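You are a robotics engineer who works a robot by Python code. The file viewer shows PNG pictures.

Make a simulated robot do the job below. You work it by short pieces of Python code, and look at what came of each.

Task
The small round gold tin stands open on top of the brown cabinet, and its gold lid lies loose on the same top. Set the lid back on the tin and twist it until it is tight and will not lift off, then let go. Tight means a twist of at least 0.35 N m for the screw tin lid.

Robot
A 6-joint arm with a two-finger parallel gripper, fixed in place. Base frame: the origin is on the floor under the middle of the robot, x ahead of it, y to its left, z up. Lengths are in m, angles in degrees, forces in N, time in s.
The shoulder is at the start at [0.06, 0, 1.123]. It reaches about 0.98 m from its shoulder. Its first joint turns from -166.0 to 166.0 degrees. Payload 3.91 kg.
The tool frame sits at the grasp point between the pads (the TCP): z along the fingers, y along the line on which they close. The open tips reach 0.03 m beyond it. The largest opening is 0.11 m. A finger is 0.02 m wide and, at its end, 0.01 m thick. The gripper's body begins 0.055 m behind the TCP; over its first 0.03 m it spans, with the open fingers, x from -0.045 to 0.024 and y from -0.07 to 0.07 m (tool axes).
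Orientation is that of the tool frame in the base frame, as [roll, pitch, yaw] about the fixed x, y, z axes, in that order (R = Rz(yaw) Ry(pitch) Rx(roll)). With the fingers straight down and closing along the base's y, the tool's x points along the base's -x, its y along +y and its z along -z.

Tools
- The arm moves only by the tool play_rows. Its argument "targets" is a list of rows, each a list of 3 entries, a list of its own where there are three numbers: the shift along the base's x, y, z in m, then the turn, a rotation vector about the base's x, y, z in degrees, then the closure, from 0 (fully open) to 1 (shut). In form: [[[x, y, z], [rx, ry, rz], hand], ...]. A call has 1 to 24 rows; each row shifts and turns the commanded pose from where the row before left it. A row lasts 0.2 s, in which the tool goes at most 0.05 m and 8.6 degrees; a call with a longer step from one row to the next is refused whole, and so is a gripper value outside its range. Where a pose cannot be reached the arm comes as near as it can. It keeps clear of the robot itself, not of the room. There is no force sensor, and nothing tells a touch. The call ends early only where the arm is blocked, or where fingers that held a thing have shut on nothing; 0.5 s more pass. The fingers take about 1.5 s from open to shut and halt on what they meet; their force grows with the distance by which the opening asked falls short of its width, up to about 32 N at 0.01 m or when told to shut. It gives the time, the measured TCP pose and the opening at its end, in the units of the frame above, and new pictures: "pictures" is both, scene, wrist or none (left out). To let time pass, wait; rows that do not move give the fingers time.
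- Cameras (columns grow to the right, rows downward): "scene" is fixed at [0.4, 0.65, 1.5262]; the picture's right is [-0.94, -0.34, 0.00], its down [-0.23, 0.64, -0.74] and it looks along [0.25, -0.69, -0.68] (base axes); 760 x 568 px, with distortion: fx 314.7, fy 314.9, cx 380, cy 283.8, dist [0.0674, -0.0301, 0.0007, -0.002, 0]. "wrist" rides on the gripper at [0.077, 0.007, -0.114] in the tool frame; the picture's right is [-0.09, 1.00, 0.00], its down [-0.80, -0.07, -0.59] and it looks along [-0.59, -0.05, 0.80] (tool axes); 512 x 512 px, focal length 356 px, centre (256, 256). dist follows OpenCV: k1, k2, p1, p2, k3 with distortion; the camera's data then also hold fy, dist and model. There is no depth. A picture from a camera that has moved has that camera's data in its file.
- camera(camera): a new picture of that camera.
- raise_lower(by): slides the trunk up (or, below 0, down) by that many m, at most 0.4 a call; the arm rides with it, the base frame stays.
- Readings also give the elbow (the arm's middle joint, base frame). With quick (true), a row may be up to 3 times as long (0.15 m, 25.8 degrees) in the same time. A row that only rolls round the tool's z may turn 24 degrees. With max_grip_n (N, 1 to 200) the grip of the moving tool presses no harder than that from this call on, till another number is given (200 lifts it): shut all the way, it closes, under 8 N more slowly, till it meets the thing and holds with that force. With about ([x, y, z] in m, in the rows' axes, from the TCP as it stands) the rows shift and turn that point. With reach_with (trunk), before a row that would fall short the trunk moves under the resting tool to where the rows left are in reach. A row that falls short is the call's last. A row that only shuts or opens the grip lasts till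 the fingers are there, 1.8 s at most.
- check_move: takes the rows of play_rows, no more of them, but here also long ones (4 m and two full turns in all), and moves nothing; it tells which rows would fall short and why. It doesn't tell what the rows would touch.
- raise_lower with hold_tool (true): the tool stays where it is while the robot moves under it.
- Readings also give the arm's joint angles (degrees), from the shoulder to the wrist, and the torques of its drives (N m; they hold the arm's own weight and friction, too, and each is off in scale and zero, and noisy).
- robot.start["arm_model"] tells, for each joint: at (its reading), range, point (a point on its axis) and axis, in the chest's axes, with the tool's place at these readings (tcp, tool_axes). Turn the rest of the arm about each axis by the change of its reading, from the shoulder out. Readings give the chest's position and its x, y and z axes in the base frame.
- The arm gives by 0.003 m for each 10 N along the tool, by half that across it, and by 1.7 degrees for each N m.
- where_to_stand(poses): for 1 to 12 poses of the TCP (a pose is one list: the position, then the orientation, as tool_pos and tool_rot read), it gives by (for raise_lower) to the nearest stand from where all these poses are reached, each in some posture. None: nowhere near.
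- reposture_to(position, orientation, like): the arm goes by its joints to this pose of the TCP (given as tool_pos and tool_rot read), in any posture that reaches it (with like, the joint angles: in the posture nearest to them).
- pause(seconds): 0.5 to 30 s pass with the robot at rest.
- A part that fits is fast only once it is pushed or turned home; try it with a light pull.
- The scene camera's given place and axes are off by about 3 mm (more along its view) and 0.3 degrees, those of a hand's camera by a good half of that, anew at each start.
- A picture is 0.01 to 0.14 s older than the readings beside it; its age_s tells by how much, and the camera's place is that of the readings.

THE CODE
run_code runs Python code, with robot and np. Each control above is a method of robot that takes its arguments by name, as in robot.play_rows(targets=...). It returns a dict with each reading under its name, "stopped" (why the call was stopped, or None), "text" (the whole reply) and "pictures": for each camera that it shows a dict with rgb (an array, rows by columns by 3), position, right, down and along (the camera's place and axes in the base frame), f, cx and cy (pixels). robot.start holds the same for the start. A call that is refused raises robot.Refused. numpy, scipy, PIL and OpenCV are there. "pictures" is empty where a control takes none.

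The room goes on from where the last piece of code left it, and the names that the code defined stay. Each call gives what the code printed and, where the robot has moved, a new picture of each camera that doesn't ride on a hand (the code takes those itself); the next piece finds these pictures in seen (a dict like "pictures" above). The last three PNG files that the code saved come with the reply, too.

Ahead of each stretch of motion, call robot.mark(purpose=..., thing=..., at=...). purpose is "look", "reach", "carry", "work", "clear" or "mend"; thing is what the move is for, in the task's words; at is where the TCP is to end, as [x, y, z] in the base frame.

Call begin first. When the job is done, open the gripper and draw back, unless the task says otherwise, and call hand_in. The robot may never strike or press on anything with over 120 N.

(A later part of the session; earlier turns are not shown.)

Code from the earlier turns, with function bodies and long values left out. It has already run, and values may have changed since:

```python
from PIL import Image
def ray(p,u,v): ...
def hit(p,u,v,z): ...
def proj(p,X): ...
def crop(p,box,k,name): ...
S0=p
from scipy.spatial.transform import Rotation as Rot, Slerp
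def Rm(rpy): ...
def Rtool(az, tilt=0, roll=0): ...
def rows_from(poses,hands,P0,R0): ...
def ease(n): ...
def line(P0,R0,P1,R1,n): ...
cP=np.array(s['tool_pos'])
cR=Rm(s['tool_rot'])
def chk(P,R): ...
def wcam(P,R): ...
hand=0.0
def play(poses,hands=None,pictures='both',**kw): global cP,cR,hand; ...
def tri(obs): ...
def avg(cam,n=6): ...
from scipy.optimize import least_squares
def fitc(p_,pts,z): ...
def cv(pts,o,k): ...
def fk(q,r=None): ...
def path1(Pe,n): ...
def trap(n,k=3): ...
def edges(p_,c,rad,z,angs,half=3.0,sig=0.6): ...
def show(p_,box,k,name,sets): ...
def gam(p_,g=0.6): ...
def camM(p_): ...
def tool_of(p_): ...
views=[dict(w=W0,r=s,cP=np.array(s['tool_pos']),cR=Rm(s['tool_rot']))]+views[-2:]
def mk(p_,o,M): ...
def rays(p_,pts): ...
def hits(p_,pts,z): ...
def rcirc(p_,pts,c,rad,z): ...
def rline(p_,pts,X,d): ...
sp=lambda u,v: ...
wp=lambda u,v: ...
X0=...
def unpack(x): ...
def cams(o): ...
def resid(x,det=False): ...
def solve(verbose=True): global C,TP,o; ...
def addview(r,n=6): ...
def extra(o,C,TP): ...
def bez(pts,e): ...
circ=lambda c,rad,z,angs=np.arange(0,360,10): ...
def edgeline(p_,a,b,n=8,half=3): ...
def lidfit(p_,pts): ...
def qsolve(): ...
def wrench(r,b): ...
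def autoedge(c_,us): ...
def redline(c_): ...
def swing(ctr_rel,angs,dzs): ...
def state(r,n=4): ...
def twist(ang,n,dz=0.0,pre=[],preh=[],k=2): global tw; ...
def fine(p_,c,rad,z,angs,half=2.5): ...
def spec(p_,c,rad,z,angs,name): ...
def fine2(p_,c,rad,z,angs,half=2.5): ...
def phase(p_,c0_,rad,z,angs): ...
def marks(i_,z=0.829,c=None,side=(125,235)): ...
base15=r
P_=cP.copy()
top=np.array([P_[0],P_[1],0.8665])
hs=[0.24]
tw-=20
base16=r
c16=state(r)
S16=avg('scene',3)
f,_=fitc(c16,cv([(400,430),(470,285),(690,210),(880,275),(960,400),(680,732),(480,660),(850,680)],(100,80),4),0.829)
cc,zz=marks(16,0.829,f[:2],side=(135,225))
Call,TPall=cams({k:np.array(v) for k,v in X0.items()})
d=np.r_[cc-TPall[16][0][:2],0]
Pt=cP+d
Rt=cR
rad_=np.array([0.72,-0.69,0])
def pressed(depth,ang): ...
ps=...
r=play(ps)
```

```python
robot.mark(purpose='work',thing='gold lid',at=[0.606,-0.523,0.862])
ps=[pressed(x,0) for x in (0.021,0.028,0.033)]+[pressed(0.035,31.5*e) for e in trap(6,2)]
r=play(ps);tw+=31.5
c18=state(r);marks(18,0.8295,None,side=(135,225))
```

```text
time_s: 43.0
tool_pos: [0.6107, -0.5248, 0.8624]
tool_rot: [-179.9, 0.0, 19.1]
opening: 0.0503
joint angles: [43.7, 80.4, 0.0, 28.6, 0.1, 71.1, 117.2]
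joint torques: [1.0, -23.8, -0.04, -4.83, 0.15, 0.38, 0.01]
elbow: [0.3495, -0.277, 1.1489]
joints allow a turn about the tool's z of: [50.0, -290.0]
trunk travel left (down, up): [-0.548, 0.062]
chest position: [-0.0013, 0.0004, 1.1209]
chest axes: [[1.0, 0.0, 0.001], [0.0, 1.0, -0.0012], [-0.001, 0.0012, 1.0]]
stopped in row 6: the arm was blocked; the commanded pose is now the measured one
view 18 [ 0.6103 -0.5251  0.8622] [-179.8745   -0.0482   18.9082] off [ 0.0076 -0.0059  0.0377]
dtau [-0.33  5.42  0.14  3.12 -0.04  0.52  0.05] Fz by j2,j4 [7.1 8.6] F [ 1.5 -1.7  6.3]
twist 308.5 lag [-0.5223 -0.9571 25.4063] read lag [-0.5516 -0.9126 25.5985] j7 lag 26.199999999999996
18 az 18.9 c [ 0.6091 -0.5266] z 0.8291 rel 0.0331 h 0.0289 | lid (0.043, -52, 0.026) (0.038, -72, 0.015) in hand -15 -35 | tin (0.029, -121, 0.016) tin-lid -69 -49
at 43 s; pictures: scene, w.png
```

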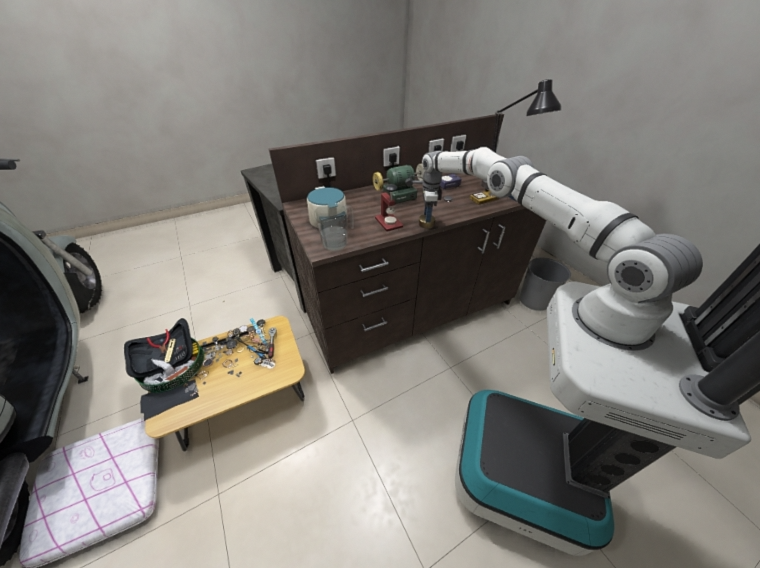

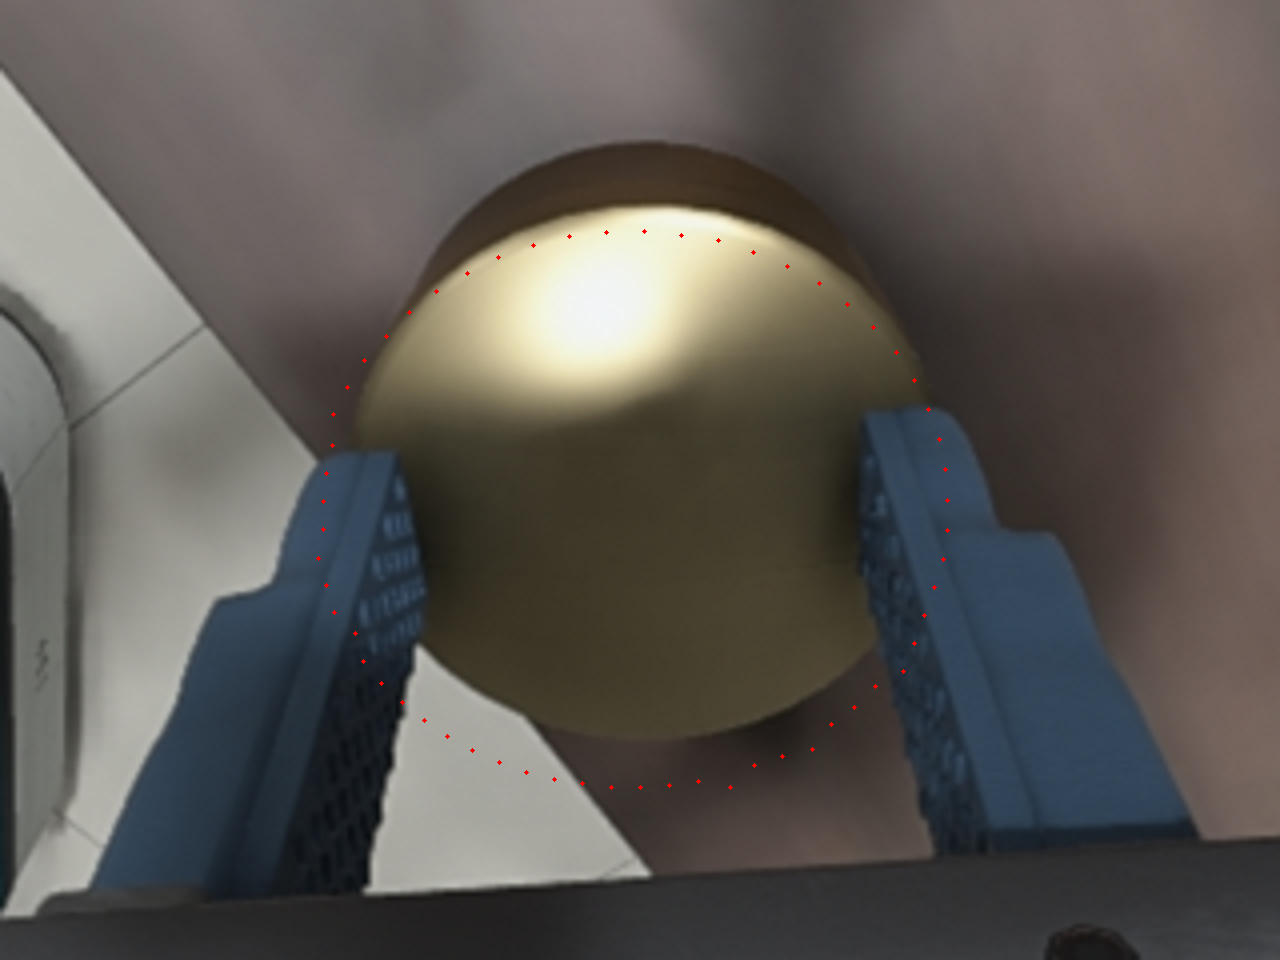

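```python
Call,TPall=cams({k:np.array(v) for k,v in X0.items()})
cP=TPall[18][0].copy();cR=Rot.from_matrix(TPall[18][1]);tw=277+6.1
views[18]['cP']=cP;views[18]['cR']=cR
Pt=cP.copy();Rt=cR
def pressed(depth,ang):
    R_=Rot.from_rotvec(np.array([0.5,0.45,0])*depth/0.021,degrees=True)*Rot.from_euler('z',-ang,degrees=True)*Rt
    tip=Pt+Rt.apply([0,0,0.03])+[0,0,-depth]-0.18*depth*rad_
    return (tip-R_.apply([0,0,0.03]),R_)
robot.mark(purpose='work',thing='gold lid',at=[0.610,-0.5255,0.862])
ps=[pressed(x,0) for x in (0.007,0.016,0.023)]+[pressed(0.025,22.5*e) for e in trap(5,2)]
r=play(ps);tw+=22.5
c19=state(r);marks(19,0.8295,None,side=(135,225))
```

```text
time_s: 45.1
tool_pos: [0.6079, -0.5252, 0.861]
tool_rot: [179.9, -0.2, -2.5]
opening: 0.0503
joint angles: [43.7, 80.8, 0.0, 28.5, 0.1, 70.7, 138.8]
joint torques: [1.17, 7.26, -0.3, 10.03, 0.55, -0.42, 0.5]
elbow: [0.3515, -0.2774, 1.148]
joints allow a turn about the tool's z of: [30.0, -310.0]
trunk travel left (down, up): [-0.548, 0.062]
chest position: [-0.0035, 0.0026, 1.1228]
chest axes: [[1.0, 0.0, 0.0036], [0.0, 1.0, -0.0029], [-0.0036, 0.0029, 1.0]]
view 19 [ 0.6084 -0.5235  0.8608] [179.9227  -0.2607  -2.5572] off [ 0.0011 -0.0012  0.0237]
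dtau [-0.16 36.48 -0.12 17.98  0.36 -0.28  0.54] Fz by j2,j4 [47.8 49.5] F [-1.5  0.2 48.8]
twist 305.6 lag [-0.8043 -0.7423  1.034 ] read lag [-0.8234 -0.6809  1.0917] j7 lag 1.70000000000001
19 az -2.6 c [ 0.6068 -0.5246] z 0.8278 rel 0.0330 h 0.0288 | lid (0.023, 16, 0.03) (0.032, 49, 0.015) in hand -86 -53 | tin (0.039, 32, 0.015) tin-lid 16 -17
at 45 s; pictures: scene, w.png
```

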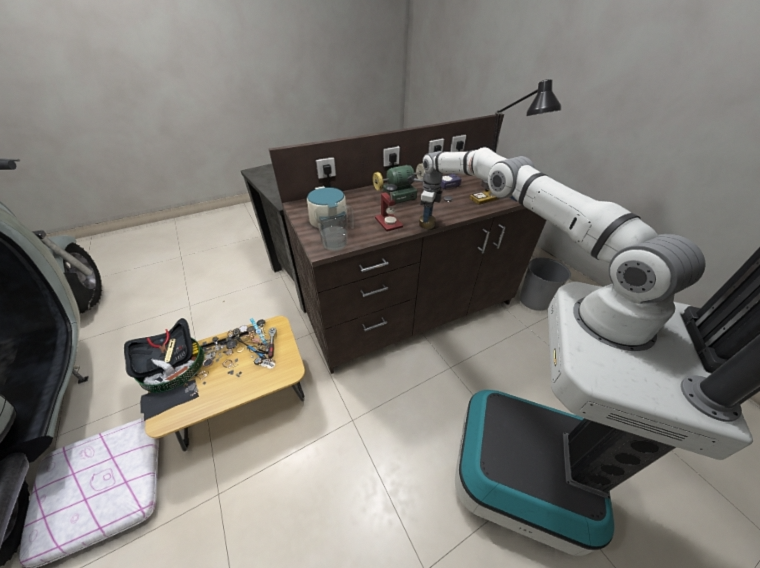

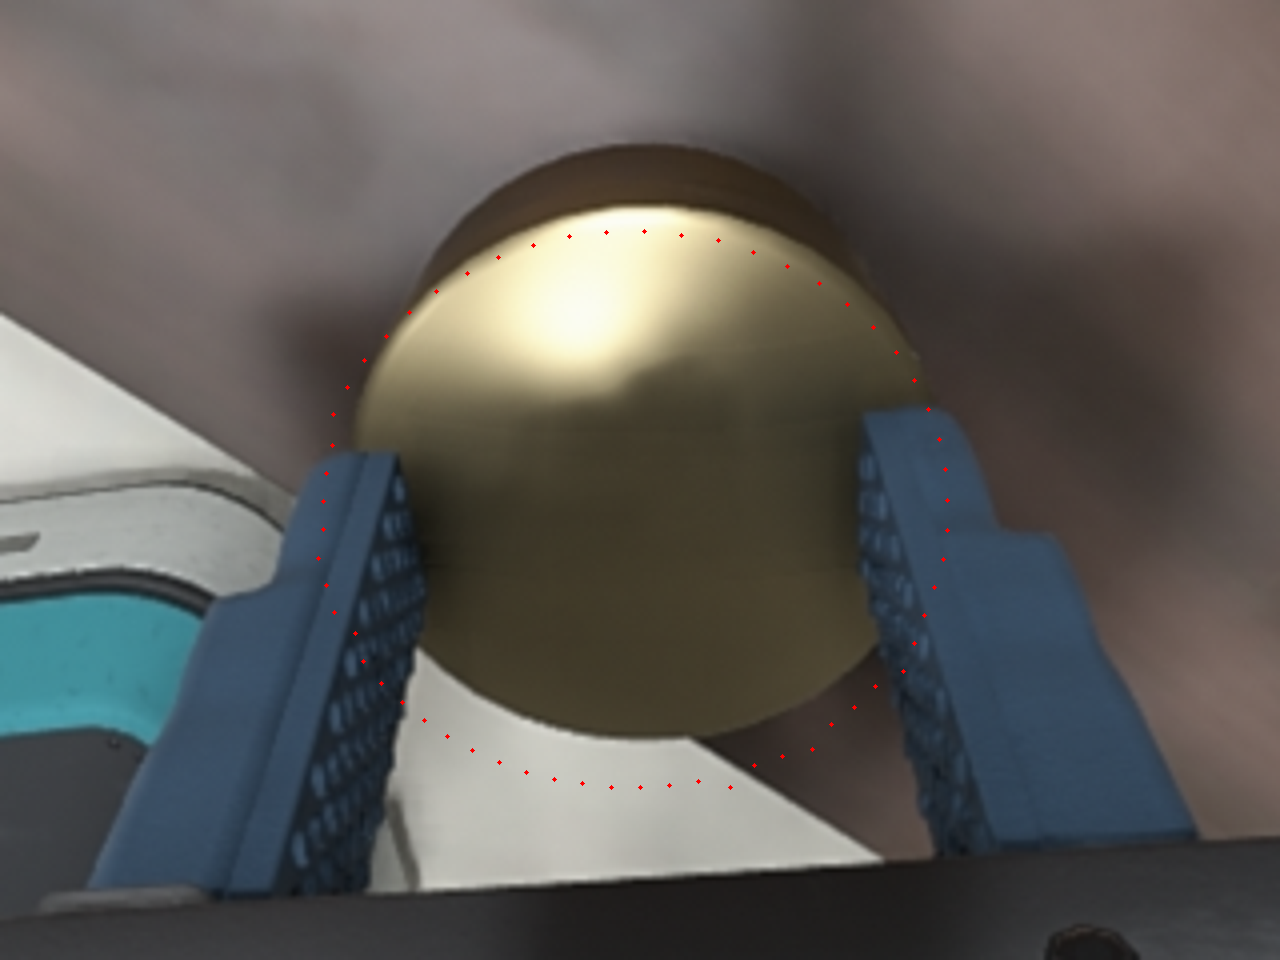

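```python
Call,TPall=cams({k:np.array(v) for k,v in X0.items()})
def ph2(p_,c,rad,z,angs,fixr=True,deg=4):
    c=np.array(c[:2],float)
    for it in range(3):
        pts,g=fine2(p_,c,rad,z,angs,2.5 if it==0 else 1.3);X=hits(p_,pts,z)[:,:2]
        if fixr: c=least_squares(lambda a:np.linalg.norm(X-a,axis=1)-rad,c,loss='cauchy',f_scale=0.0001).x
        else: f,_=fitc(p_,pts,z);c,rad=f[:2],f[2]
    Y=X-c;th=np.unwrap(np.arctan2(Y[:,1],Y[:,0]));rr=(np.linalg.norm(Y,axis=1)-rad)*1000
    t=(th-th.mean())/(np.ptp(th)/2);A=np.c_[np.cos(40*th),-np.sin(40*th),np.polynomial.legendre.legvander(t,deg)]
    f=least_squares(lambda a:A@a-rr,np.zeros(A.shape[1]),loss='cauchy',f_scale=0.03)
    return 'amp %.3f ph %d res %.3f c %s r %.4f'%(np.hypot(*f.x[:2]),np.degrees(np.arctan2(f.x[1],f.x[0])),np.median(abs(f.fun)),c,rad)
tc=o['tin'][:2]
print('v5 rim near',ph2(Call[5],tc,0.0332,0.8279,np.arange(-125,-65,.5)))
print('v5 rim inner',ph2(Call[5],tc,0.0322,0.8279,np.arange(-40,65,.5)))
print('v5 bottom',ph2(Call[5],tc,0.033,0.7992,np.arange(-115,-55,.5)))
print('v5 floor',ph2(Call[5],tc,0.0318,0.8000,np.arange(-25,55,.5)))
for i_,c_,rngs in [(9,(0.6046,-0.5145),[(-85,-10),(-70,-20)]),(10,(0.6049,-0.5149),[(-215,-175),(-200,-165)]),(11,(0.6061,-0.5148),[(60,105),(125,160),(60,160)]),(12,(0.6069,-0.5163),[(25,110),(40,100)]),(13,(0.6065,-0.5169),[(-10,85)]),(14,(0.6057,-0.5167),[(-40,50)]),(16,(0.6066,-0.524),[(-20,70)]),(17,(0.6055,-0.5235),[(-20,70)]),(18,(0.6091,-0.5266),[(-25,65)]),(19,(0.6068,-0.5246),[(-45,45)])]:
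    for a,b in rngs: print(i_,(a,b),ph2(Call[i_],c_,0.033,0.7995,np.arange(a,b,.5),deg=3 if b-a<55 else 5))
```

```text
v5 rim near amp 0.046 ph 78 res 0.021 c [ 0.6046 -0.515 ] r 0.0332
v5 rim inner amp 0.027 ph 53 res 0.016 c [ 0.6041 -0.5155] r 0.0322
v5 bottom amp 0.028 ph 93 res 0.015 c [ 0.6046 -0.5151] r 0.0330
v5 floor amp 0.016 ph 108 res 0.019 c [ 0.6047 -0.5155] r 0.0318
9 (-85, -10) amp 0.033 ph 63 res 0.020 c [ 0.6047 -0.5145] r 0.0330
9 (-70, -20) amp 0.041 ph 45 res 0.017 c [ 0.6047 -0.5145] r 0.0330
10 (-215, -175) amp 0.021 ph -106 res 0.017 c [ 0.605  -0.5147] r 0.0330
10 (-200, -165) amp 0.007 ph -47 res 0.019 c [ 0.6051 -0.5142] r 0.0330
11 (60, 105) amp 0.025 ph 57 res 0.010 c [ 0.6061 -0.5149] r 0.0330
11 (125, 160) amp 0.039 ph 66 res 0.016 c [ 0.6061 -0.5151] r 0.0330
11 (60, 160) amp 0.037 ph 38 res 0.030 c [ 0.6062 -0.5149] r 0.0330
12 (25, 110) amp 0.044 ph 81 res 0.023 c [ 0.607  -0.5161] r 0.0330
12 (40, 100) amp 0.042 ph 89 res 0.017 c [ 0.6071 -0.5161] r 0.0330
13 (-10, 85) amp 0.029 ph -94 res 0.015 c [ 0.6064 -0.517 ] r 0.0330
14 (-40, 50) amp 0.040 ph 57 res 0.015 c [ 0.6056 -0.5166] r 0.0330
16 (-20, 70) amp 0.036 ph 16 res 0.016 c [ 0.6064 -0.5241] r 0.0330
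17 (-20, 70) amp 0.040 ph 46 res 0.012 c [ 0.6054 -0.5236] r 0.0330
18 (-25, 65) amp 0.030 ph -113 res 0.019 c [ 0.6089 -0.5266] r 0.0330
19 (-45, 45) amp 0.037 ph 47 res 0.016 c [ 0.6069 -0.5246] r 0.0330
at 45 s; pictures: none, as the robot has not moved
```

```python
ps=[pressed(x,22.5) for x in (0.019,0.010,0.002)]
Pq,Rq=pressed(-0.004,22.5)
Pend=Pq+[-0.055,0.045,0.125]
ps+=[(Pq,Rq),(Pq+[0,0,0.006],Rq),(Pq+[0,0,0.016],Rq)]
hs=[hand]*6
es=np.cumsum([0.8,1,1.1,1.1,1,0.7,0.35]);es/=es[-1]
for e in es:
    ps.append((bez([Pq+[0,0,0.016],Pq+[0,0,0.07],Pend],e),Rq));hs.append(hand*(1-e))
robot.mark(purpose='clear',thing='gold lid',at=Pend.tolist())
r=play(ps,hs)
i,c20=addview(r,4)
show(c20,(0,0,512,320),3,'w.png',[proj(c20,circ((0.607,-0.5246),0.0342,0.829))])
S20=avg('scene',4)
Image.fromarray(np.vstack([np.array(Image.fromarray(gam(x,0.8)['rgb']).crop((295,150,565,260)).resize((1350,550),Image.BICUBIC)) for x in (S0,S20)])).save('b.png')
```

```text
time_s: 48.1
tool_pos: [0.5549, -0.4802, 0.9871]
tool_rot: [179.9, 0.0, -3.6]
opening: 0.11
joint angles: [44.1, 53.5, 0.0, 64.1, -0.1, 62.3, 139.5]
joint torques: [1.08, -25.87, -0.09, -7.84, 0.14, -0.06, 0.01]
elbow: [0.3046, -0.2426, 1.3317]
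joints allow a turn about the tool's z of: [30.0, -310.0]
trunk travel left (down, up): [-0.548, 0.062]
chest position: [0.0003, 0.0005, 1.1231]
chest axes: [[1.0, 0.0, -0.0001], [0.0, 1.0, 0.0], [0.0001, 0.0, 1.0]]
view 20 [ 0.5541 -0.48    0.9863] [-179.9974   -0.0549   -3.6224] off [-0.0016  0.0006 -0.0048]
at 48 s; pictures: scene, w.png, b.png
```

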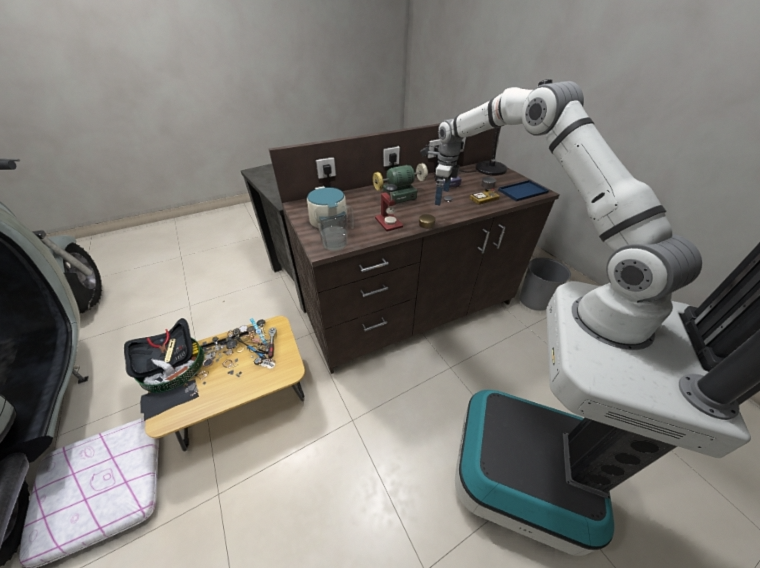

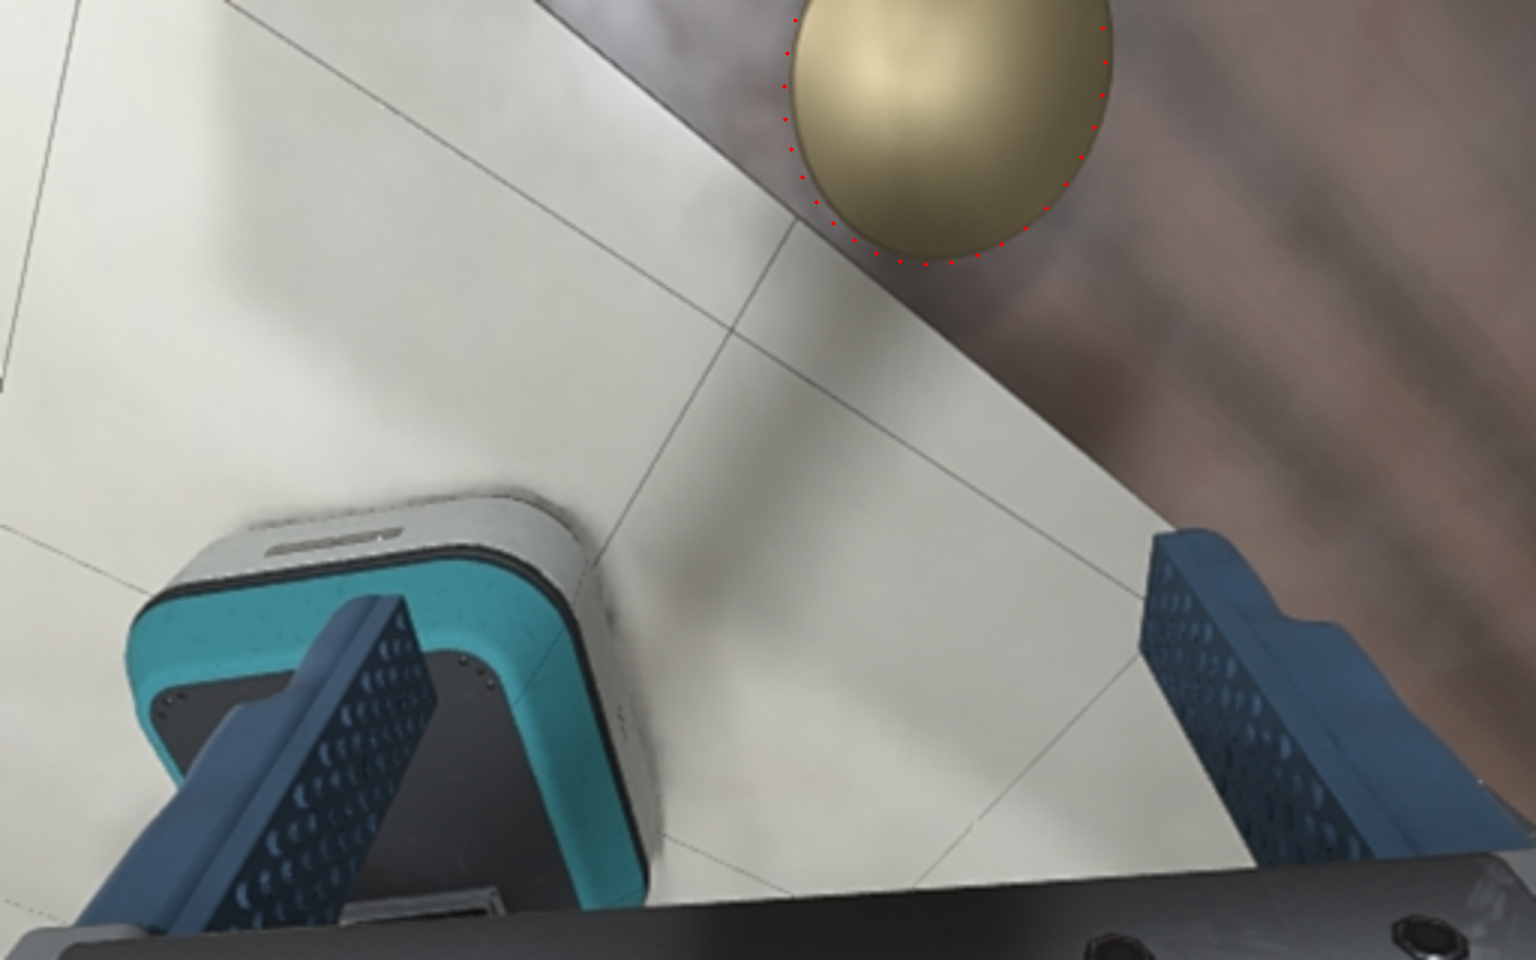

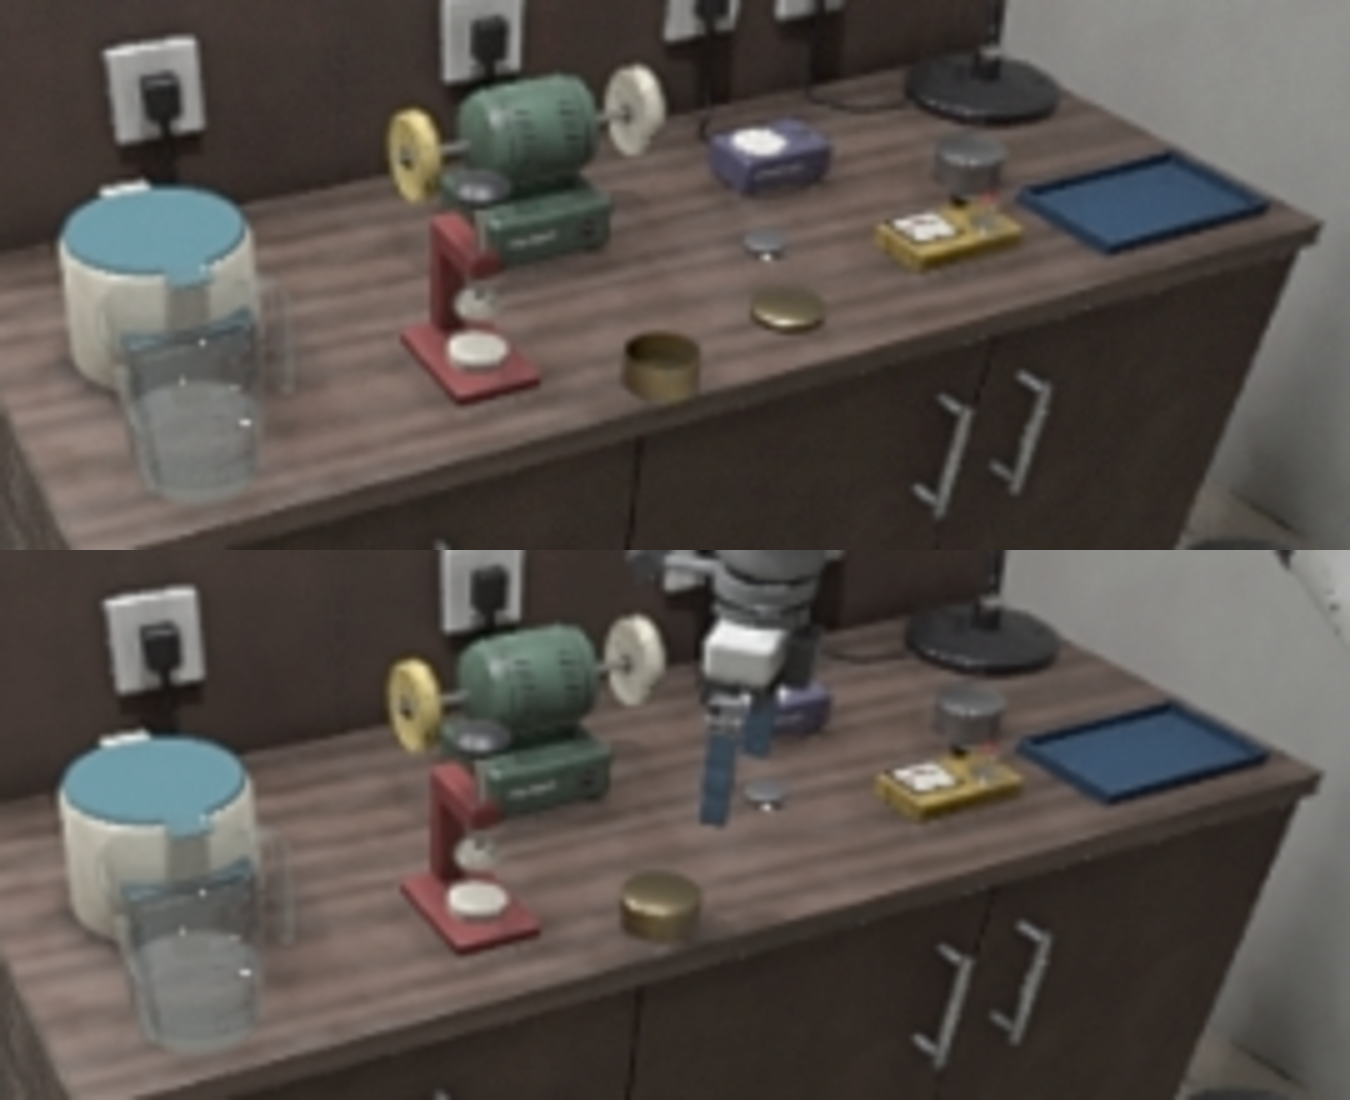

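Request:
hand_in()

```text
Handed in.
```

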